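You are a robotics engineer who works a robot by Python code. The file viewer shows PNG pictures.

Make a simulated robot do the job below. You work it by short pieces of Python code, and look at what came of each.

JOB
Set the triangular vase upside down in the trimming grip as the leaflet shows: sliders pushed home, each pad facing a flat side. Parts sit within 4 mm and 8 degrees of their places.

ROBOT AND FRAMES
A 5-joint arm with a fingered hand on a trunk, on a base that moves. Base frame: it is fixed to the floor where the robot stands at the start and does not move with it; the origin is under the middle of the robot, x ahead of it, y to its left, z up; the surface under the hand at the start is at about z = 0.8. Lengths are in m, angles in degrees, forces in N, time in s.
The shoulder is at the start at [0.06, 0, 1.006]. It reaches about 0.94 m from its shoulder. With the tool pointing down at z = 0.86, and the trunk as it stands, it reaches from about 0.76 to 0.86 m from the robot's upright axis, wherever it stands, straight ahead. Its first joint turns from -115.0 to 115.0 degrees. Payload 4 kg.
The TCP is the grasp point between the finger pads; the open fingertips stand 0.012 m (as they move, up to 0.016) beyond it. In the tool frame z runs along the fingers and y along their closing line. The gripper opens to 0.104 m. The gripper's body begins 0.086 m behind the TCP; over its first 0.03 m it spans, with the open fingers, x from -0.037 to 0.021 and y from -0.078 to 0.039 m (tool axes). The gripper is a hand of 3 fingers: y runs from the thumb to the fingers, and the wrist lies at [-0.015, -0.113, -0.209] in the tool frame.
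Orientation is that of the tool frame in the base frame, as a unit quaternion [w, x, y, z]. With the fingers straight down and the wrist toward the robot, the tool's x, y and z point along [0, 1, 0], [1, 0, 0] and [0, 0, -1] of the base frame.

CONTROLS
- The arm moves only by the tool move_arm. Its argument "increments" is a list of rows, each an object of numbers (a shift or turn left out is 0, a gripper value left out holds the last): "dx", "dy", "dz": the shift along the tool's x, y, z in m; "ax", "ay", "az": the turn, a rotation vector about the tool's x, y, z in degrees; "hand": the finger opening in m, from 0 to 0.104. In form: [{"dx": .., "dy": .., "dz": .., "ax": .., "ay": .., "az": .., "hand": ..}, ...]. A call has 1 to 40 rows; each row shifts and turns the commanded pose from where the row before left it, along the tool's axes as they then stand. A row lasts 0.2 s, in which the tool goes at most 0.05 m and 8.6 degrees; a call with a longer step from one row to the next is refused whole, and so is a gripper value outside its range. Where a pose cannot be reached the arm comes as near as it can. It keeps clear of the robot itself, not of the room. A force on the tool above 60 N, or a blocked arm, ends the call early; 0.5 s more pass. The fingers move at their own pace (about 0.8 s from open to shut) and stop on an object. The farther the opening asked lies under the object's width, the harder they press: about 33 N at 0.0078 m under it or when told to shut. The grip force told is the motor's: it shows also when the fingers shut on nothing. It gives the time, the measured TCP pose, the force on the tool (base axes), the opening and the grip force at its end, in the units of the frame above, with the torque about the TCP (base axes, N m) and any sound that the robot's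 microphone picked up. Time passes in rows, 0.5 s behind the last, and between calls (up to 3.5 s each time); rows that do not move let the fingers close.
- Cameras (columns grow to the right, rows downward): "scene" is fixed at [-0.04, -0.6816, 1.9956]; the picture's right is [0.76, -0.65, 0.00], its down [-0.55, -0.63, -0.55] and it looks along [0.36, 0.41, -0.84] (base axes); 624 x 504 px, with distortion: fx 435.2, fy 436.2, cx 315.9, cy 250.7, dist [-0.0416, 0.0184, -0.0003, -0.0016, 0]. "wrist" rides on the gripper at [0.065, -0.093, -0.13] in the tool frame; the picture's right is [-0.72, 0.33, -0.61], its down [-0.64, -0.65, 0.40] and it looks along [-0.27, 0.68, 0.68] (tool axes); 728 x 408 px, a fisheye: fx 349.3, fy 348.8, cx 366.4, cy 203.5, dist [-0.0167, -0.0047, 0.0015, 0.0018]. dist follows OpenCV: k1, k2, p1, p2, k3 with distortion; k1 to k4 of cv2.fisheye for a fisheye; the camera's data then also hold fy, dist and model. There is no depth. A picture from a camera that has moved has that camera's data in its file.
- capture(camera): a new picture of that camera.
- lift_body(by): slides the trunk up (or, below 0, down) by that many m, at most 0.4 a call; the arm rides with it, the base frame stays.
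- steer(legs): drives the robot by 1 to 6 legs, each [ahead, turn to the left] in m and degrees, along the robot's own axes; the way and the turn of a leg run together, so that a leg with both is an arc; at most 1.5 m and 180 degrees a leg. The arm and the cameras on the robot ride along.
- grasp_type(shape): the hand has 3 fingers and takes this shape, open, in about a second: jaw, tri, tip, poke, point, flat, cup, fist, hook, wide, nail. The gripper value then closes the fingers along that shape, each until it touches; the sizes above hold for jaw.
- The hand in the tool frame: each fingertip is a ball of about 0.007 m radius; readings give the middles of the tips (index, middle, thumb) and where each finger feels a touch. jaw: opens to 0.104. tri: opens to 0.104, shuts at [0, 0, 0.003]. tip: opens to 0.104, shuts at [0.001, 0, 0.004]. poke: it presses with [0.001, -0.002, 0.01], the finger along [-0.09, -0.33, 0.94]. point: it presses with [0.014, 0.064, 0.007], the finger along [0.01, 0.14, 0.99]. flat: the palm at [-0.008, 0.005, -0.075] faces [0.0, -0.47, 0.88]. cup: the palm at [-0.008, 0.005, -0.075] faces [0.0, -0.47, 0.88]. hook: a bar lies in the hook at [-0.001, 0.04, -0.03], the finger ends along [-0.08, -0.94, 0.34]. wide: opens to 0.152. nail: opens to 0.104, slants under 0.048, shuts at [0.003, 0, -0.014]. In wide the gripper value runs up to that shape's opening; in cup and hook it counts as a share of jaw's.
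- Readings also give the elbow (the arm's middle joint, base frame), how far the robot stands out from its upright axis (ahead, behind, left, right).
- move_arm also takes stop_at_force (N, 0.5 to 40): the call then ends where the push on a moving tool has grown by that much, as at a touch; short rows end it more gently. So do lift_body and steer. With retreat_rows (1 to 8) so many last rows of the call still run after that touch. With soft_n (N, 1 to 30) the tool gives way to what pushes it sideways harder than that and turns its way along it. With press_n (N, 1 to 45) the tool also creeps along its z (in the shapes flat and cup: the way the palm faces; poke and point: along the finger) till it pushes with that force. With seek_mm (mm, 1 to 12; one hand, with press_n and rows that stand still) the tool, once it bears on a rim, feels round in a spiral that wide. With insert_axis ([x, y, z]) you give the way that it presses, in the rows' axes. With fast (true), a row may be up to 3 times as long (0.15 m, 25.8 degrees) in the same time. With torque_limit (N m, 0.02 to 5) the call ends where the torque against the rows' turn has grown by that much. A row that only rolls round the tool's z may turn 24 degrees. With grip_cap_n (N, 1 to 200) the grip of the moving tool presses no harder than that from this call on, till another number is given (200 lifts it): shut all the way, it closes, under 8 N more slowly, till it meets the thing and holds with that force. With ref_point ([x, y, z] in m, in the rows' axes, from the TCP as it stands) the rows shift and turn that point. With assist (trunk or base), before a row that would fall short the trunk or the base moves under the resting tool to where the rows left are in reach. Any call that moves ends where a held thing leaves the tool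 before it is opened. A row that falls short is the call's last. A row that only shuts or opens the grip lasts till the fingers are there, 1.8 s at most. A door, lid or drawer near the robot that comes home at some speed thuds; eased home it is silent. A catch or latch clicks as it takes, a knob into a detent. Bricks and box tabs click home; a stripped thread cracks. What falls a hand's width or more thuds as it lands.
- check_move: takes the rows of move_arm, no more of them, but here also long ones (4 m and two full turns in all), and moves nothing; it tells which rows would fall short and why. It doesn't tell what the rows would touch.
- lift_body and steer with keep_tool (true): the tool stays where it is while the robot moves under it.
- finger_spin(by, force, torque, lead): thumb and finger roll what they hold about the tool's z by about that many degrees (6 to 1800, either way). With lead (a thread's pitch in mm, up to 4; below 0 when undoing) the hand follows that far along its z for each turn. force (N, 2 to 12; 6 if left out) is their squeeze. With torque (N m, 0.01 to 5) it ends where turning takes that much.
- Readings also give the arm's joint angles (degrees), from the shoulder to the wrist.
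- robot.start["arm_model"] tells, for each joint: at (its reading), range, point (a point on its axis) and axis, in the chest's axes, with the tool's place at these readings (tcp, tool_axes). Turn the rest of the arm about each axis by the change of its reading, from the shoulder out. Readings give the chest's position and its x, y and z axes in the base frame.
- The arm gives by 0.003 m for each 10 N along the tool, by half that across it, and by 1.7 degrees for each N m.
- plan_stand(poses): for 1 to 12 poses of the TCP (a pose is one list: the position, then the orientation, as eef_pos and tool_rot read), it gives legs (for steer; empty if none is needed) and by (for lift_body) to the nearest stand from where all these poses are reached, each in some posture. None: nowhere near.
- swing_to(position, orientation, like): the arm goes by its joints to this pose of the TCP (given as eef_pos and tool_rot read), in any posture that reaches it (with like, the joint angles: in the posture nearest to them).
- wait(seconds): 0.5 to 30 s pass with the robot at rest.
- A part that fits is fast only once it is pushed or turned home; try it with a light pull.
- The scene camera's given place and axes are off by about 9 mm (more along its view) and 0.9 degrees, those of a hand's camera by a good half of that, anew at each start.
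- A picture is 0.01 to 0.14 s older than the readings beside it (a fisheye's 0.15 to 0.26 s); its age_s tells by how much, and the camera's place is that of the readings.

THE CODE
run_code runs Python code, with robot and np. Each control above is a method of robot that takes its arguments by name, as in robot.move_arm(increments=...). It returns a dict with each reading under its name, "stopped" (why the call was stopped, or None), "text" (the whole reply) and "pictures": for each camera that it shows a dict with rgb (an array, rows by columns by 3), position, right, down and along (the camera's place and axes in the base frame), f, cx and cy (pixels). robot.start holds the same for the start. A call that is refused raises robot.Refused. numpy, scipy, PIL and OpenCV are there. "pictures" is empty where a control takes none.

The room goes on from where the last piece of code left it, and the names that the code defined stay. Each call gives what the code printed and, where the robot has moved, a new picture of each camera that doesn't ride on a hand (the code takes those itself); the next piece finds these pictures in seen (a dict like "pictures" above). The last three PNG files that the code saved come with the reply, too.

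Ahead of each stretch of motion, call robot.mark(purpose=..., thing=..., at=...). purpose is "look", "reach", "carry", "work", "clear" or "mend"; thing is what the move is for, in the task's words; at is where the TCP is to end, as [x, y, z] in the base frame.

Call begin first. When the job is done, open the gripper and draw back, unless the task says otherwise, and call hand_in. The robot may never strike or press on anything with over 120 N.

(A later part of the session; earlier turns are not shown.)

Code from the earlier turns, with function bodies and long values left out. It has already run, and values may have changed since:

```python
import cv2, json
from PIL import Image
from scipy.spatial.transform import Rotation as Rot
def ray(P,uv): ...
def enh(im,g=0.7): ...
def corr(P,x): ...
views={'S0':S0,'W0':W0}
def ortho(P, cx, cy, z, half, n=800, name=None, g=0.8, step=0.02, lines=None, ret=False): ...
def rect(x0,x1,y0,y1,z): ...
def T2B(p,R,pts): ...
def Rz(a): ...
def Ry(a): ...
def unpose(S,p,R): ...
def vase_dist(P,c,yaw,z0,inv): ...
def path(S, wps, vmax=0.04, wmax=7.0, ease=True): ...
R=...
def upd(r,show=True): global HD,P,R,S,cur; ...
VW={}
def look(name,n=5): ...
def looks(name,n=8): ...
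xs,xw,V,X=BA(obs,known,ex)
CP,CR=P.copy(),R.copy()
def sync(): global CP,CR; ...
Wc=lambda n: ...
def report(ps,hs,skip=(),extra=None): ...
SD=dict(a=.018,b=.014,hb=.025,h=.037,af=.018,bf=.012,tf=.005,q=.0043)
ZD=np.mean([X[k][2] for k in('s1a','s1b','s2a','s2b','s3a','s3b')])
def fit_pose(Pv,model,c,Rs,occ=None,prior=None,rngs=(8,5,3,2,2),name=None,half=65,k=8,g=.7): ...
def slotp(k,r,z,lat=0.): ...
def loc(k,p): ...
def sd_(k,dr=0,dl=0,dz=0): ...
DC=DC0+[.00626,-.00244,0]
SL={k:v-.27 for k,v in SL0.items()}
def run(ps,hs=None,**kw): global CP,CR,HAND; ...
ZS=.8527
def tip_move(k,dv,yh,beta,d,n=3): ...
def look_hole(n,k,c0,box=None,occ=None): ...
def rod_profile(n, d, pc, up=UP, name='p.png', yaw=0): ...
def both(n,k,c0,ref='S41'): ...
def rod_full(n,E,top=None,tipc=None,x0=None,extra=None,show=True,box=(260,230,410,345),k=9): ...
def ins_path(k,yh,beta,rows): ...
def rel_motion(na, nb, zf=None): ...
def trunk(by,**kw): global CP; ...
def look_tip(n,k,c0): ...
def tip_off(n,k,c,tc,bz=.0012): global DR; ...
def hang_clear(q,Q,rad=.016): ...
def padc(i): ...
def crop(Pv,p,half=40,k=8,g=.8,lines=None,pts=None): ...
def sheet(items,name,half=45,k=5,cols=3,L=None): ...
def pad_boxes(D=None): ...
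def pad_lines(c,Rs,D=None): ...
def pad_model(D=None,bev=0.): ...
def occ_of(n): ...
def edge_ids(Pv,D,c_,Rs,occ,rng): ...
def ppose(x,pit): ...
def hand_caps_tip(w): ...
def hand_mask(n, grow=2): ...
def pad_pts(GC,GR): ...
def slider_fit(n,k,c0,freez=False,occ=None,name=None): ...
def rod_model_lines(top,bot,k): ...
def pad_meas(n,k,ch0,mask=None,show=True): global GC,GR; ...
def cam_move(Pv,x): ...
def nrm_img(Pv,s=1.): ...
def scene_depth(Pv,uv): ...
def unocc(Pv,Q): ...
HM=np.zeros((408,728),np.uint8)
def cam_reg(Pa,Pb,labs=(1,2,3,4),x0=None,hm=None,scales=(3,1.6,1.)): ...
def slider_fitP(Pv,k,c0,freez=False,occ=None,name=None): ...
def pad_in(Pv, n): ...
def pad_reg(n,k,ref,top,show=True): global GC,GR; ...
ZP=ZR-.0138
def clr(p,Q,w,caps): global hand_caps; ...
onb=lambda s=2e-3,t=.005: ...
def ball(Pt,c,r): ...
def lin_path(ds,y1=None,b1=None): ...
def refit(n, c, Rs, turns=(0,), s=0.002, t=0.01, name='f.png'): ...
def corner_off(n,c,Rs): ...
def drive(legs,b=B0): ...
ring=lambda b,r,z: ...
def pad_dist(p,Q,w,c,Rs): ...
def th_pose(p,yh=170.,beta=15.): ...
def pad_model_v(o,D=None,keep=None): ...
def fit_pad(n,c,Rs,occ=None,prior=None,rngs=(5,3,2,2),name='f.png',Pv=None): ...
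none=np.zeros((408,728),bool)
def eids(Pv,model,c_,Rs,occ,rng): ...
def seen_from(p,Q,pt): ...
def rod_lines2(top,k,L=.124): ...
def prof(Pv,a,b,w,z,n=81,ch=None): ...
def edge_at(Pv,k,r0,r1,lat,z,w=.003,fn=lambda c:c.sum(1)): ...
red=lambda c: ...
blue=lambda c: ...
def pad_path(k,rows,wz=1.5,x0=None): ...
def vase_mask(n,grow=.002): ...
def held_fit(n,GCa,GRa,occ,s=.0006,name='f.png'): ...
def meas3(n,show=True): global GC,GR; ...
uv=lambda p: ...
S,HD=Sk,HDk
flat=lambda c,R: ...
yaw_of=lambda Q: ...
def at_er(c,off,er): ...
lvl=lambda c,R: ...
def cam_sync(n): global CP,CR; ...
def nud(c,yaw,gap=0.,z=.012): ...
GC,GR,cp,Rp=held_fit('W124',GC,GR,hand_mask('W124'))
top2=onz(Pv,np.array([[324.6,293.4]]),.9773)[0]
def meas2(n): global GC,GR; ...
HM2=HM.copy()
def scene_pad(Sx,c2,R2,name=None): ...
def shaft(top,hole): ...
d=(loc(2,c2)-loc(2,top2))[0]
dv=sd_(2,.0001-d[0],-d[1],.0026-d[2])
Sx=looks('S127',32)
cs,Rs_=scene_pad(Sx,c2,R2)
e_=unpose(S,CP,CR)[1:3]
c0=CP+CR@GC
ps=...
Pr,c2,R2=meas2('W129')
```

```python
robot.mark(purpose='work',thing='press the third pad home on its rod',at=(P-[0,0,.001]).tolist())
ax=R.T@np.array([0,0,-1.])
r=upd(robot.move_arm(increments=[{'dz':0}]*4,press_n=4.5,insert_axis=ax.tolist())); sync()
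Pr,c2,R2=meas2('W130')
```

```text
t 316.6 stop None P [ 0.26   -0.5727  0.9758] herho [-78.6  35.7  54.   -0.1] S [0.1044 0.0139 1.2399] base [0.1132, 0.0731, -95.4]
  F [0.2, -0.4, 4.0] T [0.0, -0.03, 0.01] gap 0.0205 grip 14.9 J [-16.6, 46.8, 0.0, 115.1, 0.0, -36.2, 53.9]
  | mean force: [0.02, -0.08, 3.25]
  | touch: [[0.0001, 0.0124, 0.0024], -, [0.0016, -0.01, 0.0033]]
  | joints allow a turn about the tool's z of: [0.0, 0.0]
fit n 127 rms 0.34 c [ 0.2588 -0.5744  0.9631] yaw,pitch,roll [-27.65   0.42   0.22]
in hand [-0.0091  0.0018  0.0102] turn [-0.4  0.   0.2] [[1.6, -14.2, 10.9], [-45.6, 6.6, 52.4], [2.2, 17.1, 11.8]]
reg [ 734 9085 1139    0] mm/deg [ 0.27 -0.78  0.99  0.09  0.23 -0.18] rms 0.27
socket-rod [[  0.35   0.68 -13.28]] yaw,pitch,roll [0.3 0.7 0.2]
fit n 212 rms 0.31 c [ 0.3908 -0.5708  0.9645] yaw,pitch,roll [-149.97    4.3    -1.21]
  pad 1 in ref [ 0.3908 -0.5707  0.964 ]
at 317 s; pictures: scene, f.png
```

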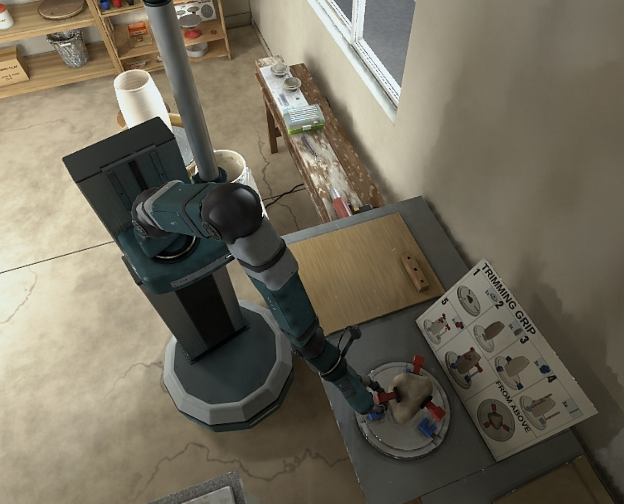

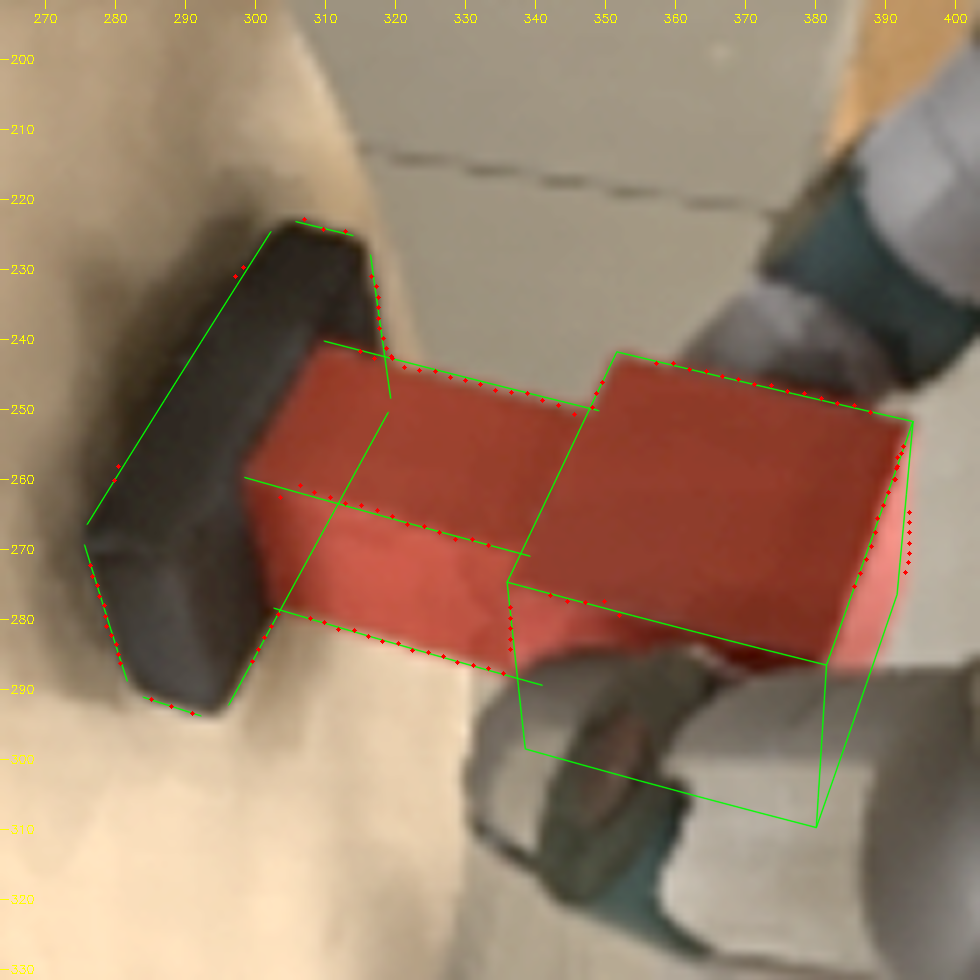

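```python
e_=np.array(unpose(S,CP,CR)[1:3]); cH,RH=CP+CR@GC,CR@GR
wps=[np.r_[CP+[0,0,.001],e_,.044],np.r_[CP+sd_(2,.012,0,.022),e_,.05],np.r_[CP+sd_(2,.026,-.012,.055),e_,.07],np.r_[CP+sd_(2,.03,-.085,.095),e_+[4,-8],.1]]
ps,hs=path(S,wps,vmax=.026,wmax=6); ps=[(CP.copy(),CR.copy())]+ps; hs=[.044]+hs
ok=report(ps,hs,skip=('R2',)); print([pad_dist(p,Q,w,cH,RH) for (p,Q),w in zip(ps,hs)]); assert ok
robot.mark(purpose='clear',thing='third pad',at=ps[-1][0].tolist())
r=run(ps,hs)
look('W131',16); Sx=looks('S131',40)
Image.fromarray(enh(views['W131']['rgb'],.75).astype(np.uint8)).resize((1456,816),Image.LANCZOS).save('a.png')
Image.fromarray(ortho(Sx,.315,-.612,.973,.13,1000,None,step=.02)).save('b.png')
```

```text
9 [('vase', 33), ('vase', 39), ('vase', 50), ('vase', 66), ('vase', 75), ('vase', 81), ('vase', 82), ('vase', 81), ('vase', 80)]
J min [-20.  23. 115. -36.  46.] max [-15.  47. 132. -25.  54.]
every row is in reach
[np.float64(8.6), np.float64(10.0), np.float64(17.5), np.float64(35.8), np.float64(52.6), np.float64(66.2), np.float64(75.7), np.float64(81.0), np.float64(83.7)]
t 319.7 stop None P [ 0.2718 -0.4821  1.0719] herho [-75.2  39.8  45.9  -0.1] S [0.1044 0.0136 1.2398] base [0.1132, 0.0731, -95.4]
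  F [0.0, -0.8, -0.2] T [0.03, 0.0, 0.01] gap 0.0944 grip 0.0 J [-20.1, 23.0, 0.0, 132.2, 0.0, -25.4, 46.0]
  | joints allow a turn about the tool's z of: [0.0, 0.0]
  off aim mm [-1.9  1.5  1.1] deg [ 0.08  0.13 -0.14]
at 320 s; pictures: scene, a.png, b.png
```

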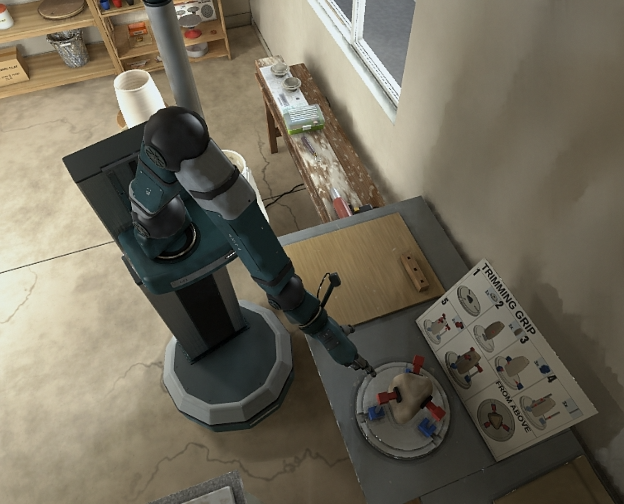

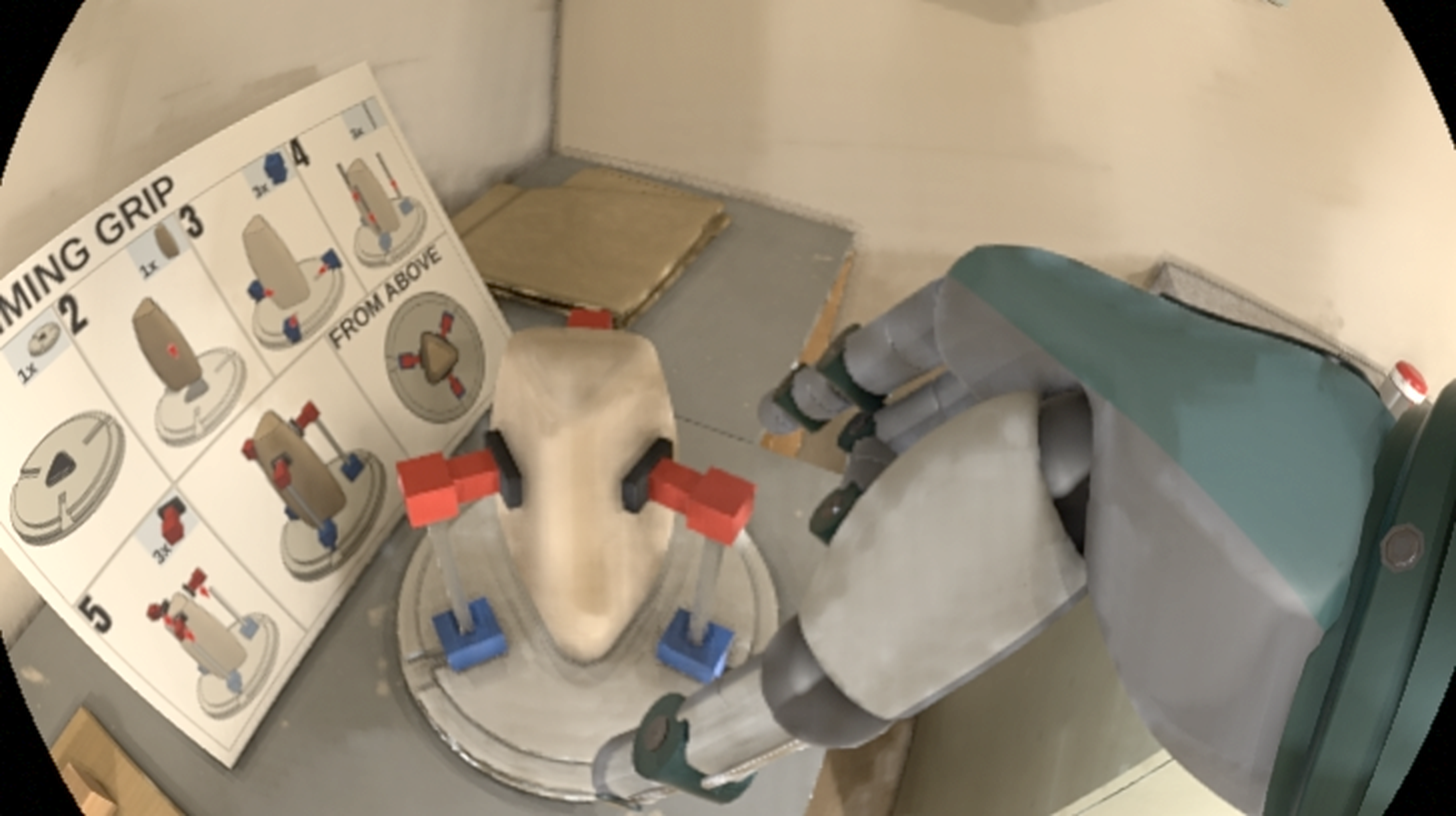

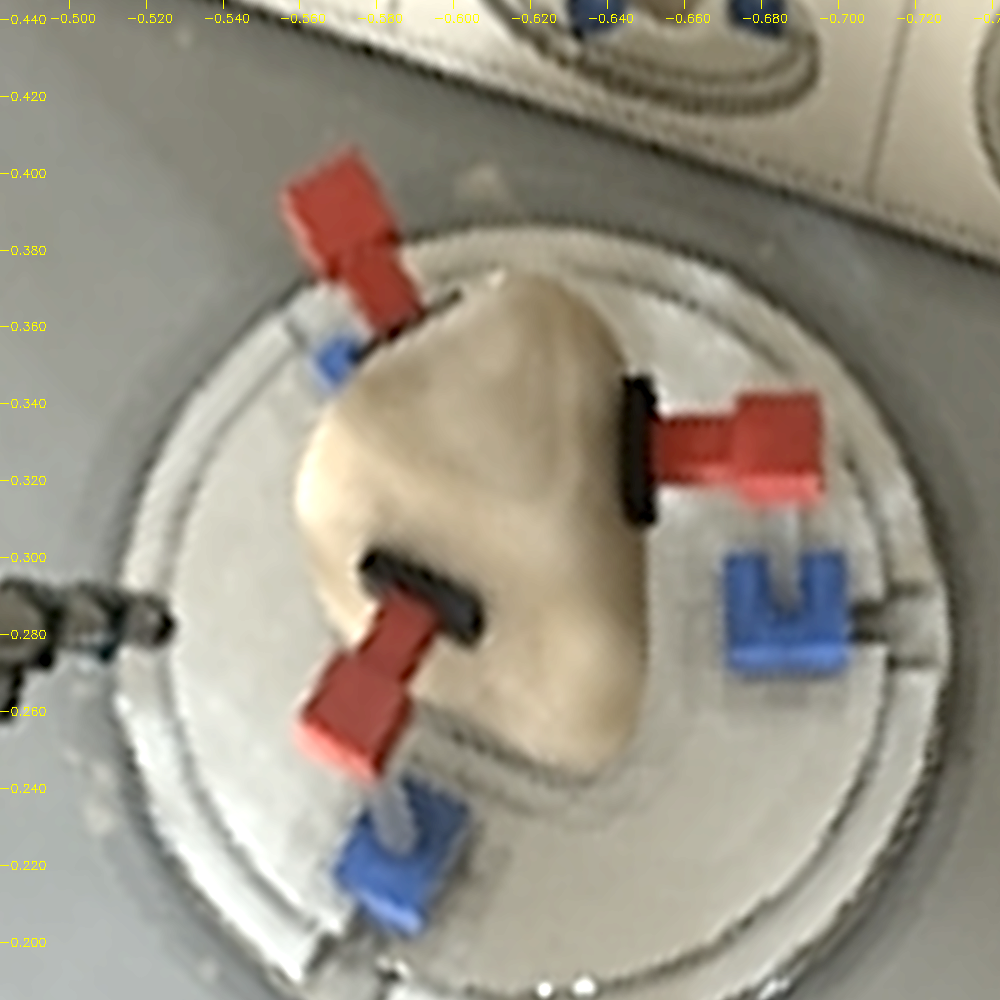

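```python
def show(k,c,Rs,nm):
    eu=Rot.from_matrix(Rz(-(SL[k]+180))@Rs).as_euler('ZYX',degrees=True); print('>>',nm,'slot',k,'r,lat,z',(loc(k,c)[0]*1e3).round(1),'yaw,pitch,roll',eu.round(1),'total',np.degrees(Rot.from_matrix(Rz(-(SL[k]+180))@Rs).magnitude()).round(1))
res={}
for k in(1,2):
    c_,R_=fit_pad('W131',slotp(k,.0755,ZP),Rz(SL[k]+180)@Ry(4),occ=none,rngs=(6,4,3,2,2),name='f.png' if k==2 else None); show(k,c_,R_,'wrist'); res[k]=(c_,R_)
    h_=slider_fit('W131',k,slotp(k,.0762,ZS)); print('>> slider',k,(loc(k,h_)*1e3).round(1))
occS=np.zeros(Sx['rgb'].shape[:2],bool)
for k in(1,2,3):
    c_,R_=slotp(k,.0755,.964)-[.002,0,0],Rz(SL[k]+180)@Ry(4)
    c_,R_=fit_pose(Sx,pad_model_v(R_.T@(Sx['position']-c_))[0],c_,R_,occS,prior=lambda c,R:np.r_[(c[2]-.964)/1e-5,Rot.from_matrix((Rz(SL[k]+180)@Ry(4)).T@R).as_rotvec()/[.03,.03,.1]],rngs=(2,1.5),name='a.png' if k==3 else None,half=20,k=22)
    show(k,c_+[.0022,0,0],R_,'scene(+offset)')
# pad 3 in the wrist view taken just after it was let go
oc=np.zeros((408,728),bool); Pv5=Wc('W115'); ys,xs_=np.mgrid[235:300,285:350]; d_=ray(Pv5,np.c_[xs_.ravel(),ys.ravel()].astype(float)); hit=np.zeros(len(d_),bool)
for t_ in np.arange(.12,.27,.002): hit|=vase_dist(Pv5['position']+d_*t_,DC,91.8,ZD,True)<.002
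oc[235:300,285:350]=hit.reshape(65,65)
c_,R_=fit_pad('W115',slotp(3,.0755,ZP),Rz(SL[3]+180)@Ry(4),occ=oc,prior=lambda c,R:np.r_[(loc(3,c)[0][:2]-[.0755,0])/.001,Rot.from_matrix((Rz(SL[3]+180)@Ry(4)).T@R).as_rotvec()/.05],rngs=(5,4,3,2,2),name='b.png'); show(3,c_,R_,'wrist W115')
c_,R_=fit_pad('W115',slotp(1,.0755,ZP),Rz(SL[1]+180)@Ry(4),occ=none,rngs=(6,4,3,2,2),name=None); show(1,c_,R_,'wrist W115')
```

```text
fit n 186 rms 0.26 c [ 0.3929 -0.5706  0.9597] yaw,pitch,roll [-150.76    3.5    -1.27]
>> wrist slot 1 r,lat,z [ 78.5  -1.5 959.7] yaw,pitch,roll [-2.6  3.5 -1.3] total 4.5
fit n 74 rms 0.26 c [ 0.3936 -0.5662  0.8527] yaw,pitch,roll [31.78 -0.    0.01]
>> slider 1 [[ 81.4   1.9 852.7]]
fit n 199 rms 0.26 c [ 0.2607 -0.5744  0.9602] yaw,pitch,roll [-28.04   3.57   0.56]
>> wrist slot 2 r,lat,z [ 74.1  -1.5 960.2] yaw,pitch,roll [0.1 3.6 0.6] total 3.6
fit n 71 rms 0.26 c [ 0.2611 -0.571   0.8527] yaw,pitch,roll [152.02  -0.    -0.  ]
>> slider 2 [[ 75.4  -4.7 852.7]]
fit n 154 rms 0.34 c [ 0.3867 -0.5712  0.964 ] yaw,pitch,roll [-150.89    5.04   -0.38]
>> scene(+offset) slot 1 r,lat,z [ 74.8   0.1 964. ] yaw,pitch,roll [-2.7  5.  -0.4] total 5.7
fit n 179 rms 0.28 c [ 0.2575 -0.5742  0.964 ] yaw,pitch,roll [-28.07   3.86   0.88]
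>> scene(+offset) slot 2 r,lat,z [ 75.1  -1.2 964. ] yaw,pitch,roll [0.1 3.9 0.9] total 4.0
fit n 181 rms 0.23 c [ 0.3278 -0.6854  0.964 ] yaw,pitch,roll [89.95  4.1   0.3 ]
>> scene(+offset) slot 3 r,lat,z [ 74.8   2.3 964. ] yaw,pitch,roll [-1.9  4.1  0.3] total 4.5
fit n 105 rms 0.39 c [ 0.3287 -0.686   0.9614] yaw,pitch,roll [91.14  2.75  2.31]
>> wrist W115 slot 3 r,lat,z [ 75.3   0.9 961.4] yaw,pitch,roll [-0.7  2.7  2.3] total 3.7
fit n 192 rms 0.23 c [ 0.3909 -0.5705  0.9606] yaw,pitch,roll [-150.42    4.24   -0.27]
>> wrist W115 slot 1 r,lat,z [ 76.9  -0.4 960.6] yaw,pitch,roll [-2.3  4.2 -0.3] total 4.8
at 320 s; pictures: f.png, a.png, b.png
```

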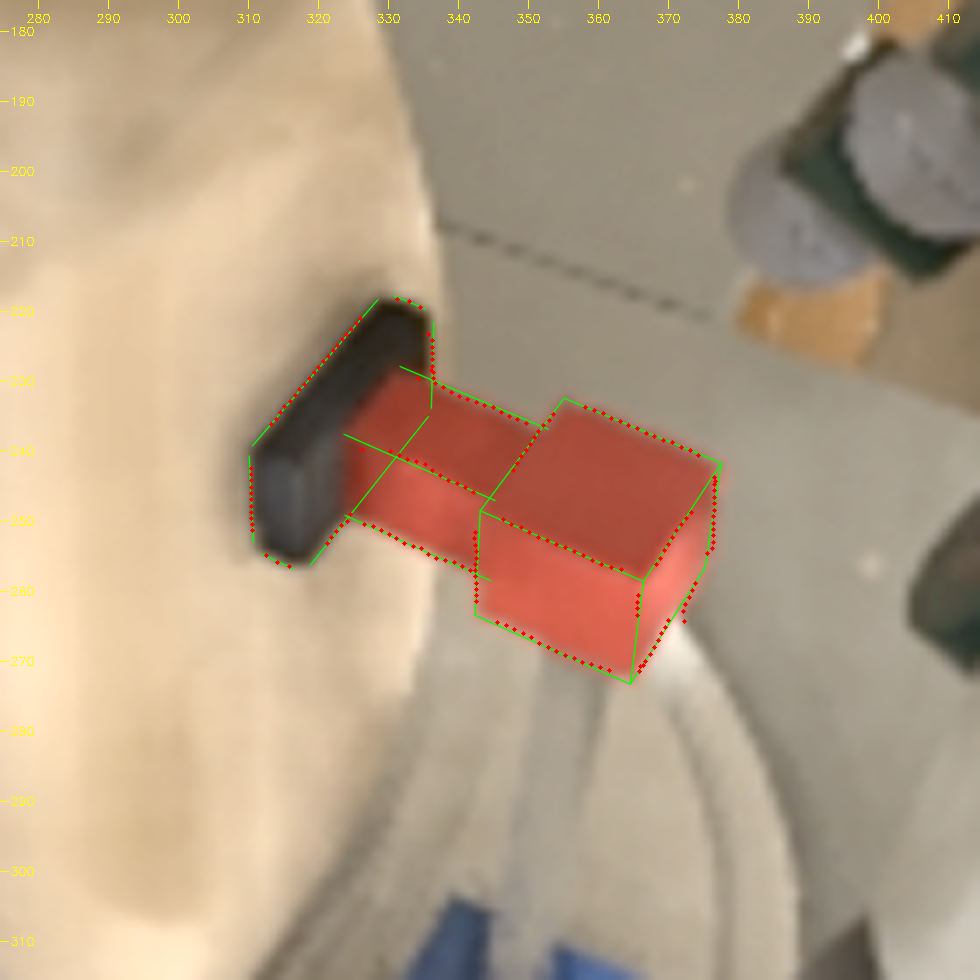

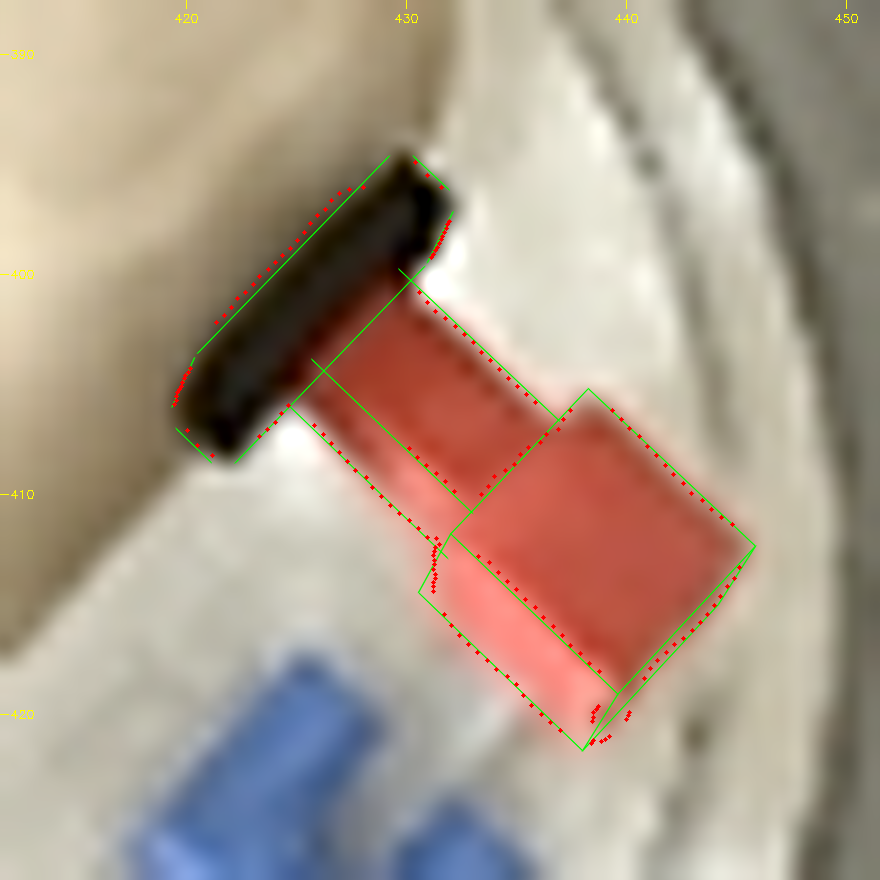

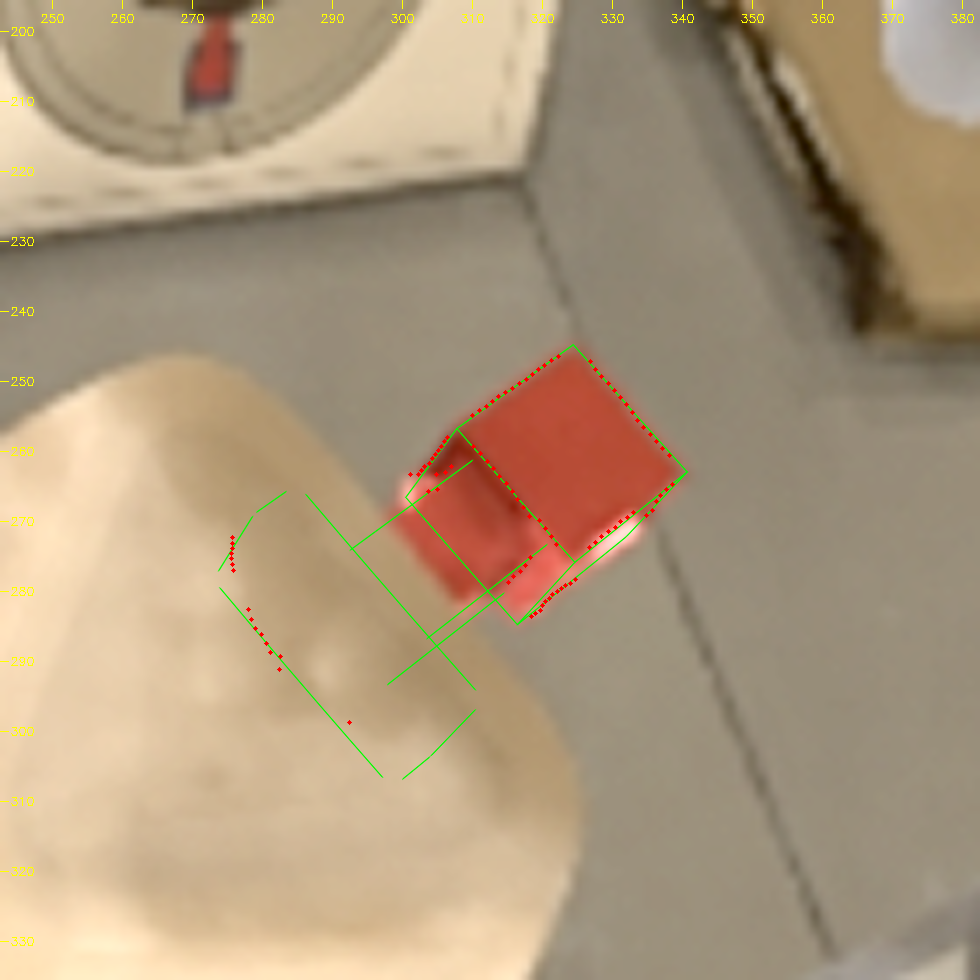

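```python
HMo=HM.copy(); cv2.fillPoly(HMo,[np.array([[290,370],[330,335],[400,300],[400,408],[290,408]],np.int32),np.array([[372,195],[400,165],[480,130],[480,280],[372,240]],np.int32)],1)
x=cam_reg(Wc('W124'),Wc('W131'),labs=(1,2,3),hm=np.maximum(HMo,HM2),scales=(5,3,1.6,1.)); Pr=cam_move(Wc('W131'),x)
for k in(1,2):
    h_=slider_fitP(Pr,k,slotp(k,.0762,ZS)); print('>> slider',k,(loc(k,h_)*1e3).round(1))
    c_,R_=fit_pad('W131',slotp(k,.0755,ZP),Rz(SL[k]+180)@Ry(4),occ=none,rngs=(6,4,3,2,2),name=None,Pv=Pr); show(k,c_,R_,'wrist reg')
def sl_lines(): return [T2B(slotp(k,.0762,ZS),Rz(SL[k]),rect(-SD['a'],SD['a'],-SD['b'],SD['b'],0)) for k in(1,2,3)]
A=ortho(corr(VW['S78'],xs),DC[0],DC[1],ZS,.125,700,None,step=.05,lines=sl_lines()); B=ortho(Sx,DC[0],DC[1],ZS,.125,700,None,step=.05,lines=sl_lines())
Image.fromarray(np.hstack([A,B])).save('a.png')
```

```text
reg [ 662 9556  420    0] mm/deg [-0.75  1.15 -1.61 -0.5  -0.11 -0.31] rms 0.32
fit n 74 rms 0.25 c [ 0.3926 -0.5688  0.8527] yaw,pitch,roll [31.73 -0.    0.01]
>> slider 1 [[ 79.2   0.2 852.7]]
fit n 186 rms 0.26 c [ 0.3916 -0.5721  0.9599] yaw,pitch,roll [-151.04    3.36   -0.78]
>> wrist reg slot 1 r,lat,z [ 76.7  -2.2 959.9] yaw,pitch,roll [-2.9  3.4 -0.8] total 4.5
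fit n 71 rms 0.24 c [ 0.26   -0.5727  0.8527] yaw,pitch,roll [151.99  -0.    -0.  ]
>> slider 2 [[ 75.5  -2.7 852.7]]
fit n 199 rms 0.26 c [ 0.2594 -0.5752  0.9601] yaw,pitch,roll [-28.37   3.24   0.18]
>> wrist reg slot 2 r,lat,z [ 74.9  -0.2 960.1] yaw,pitch,roll [-0.2  3.2  0.2] total 3.3
at 320 s; pictures: a.png
```

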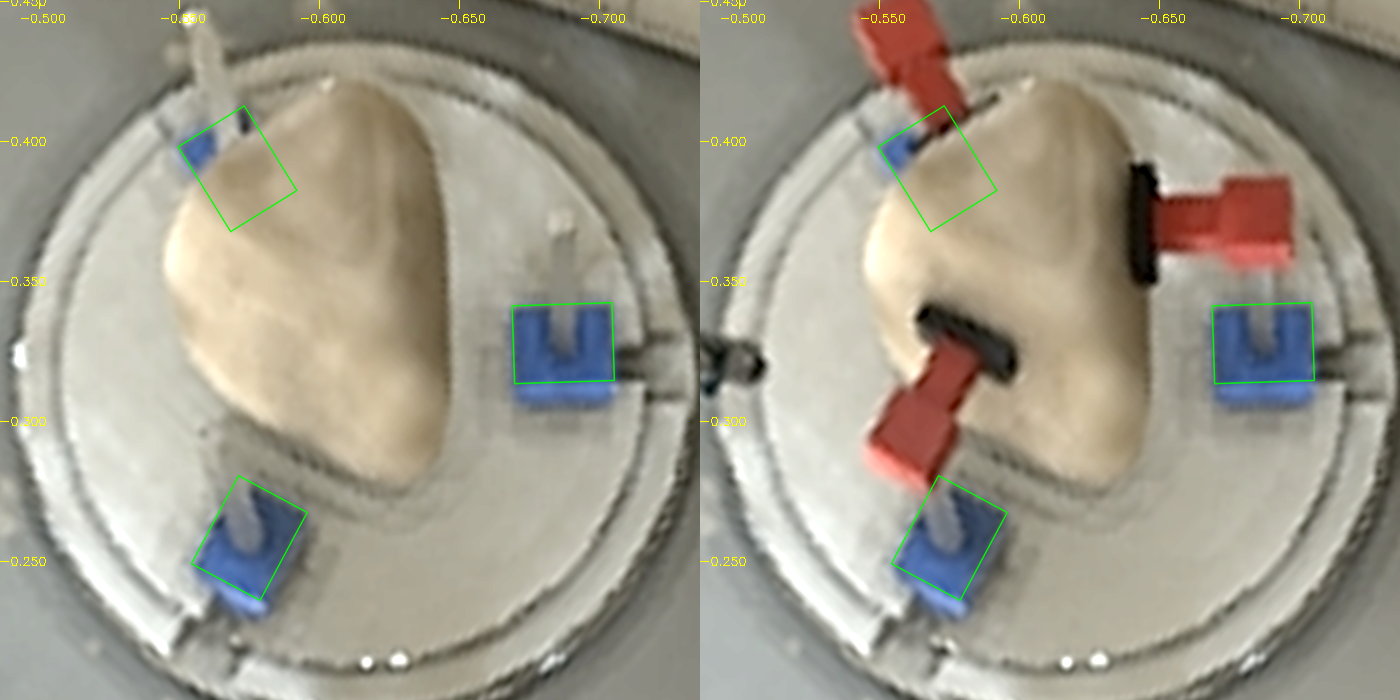

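Request:
hand_in()

```text
Handed in.
```

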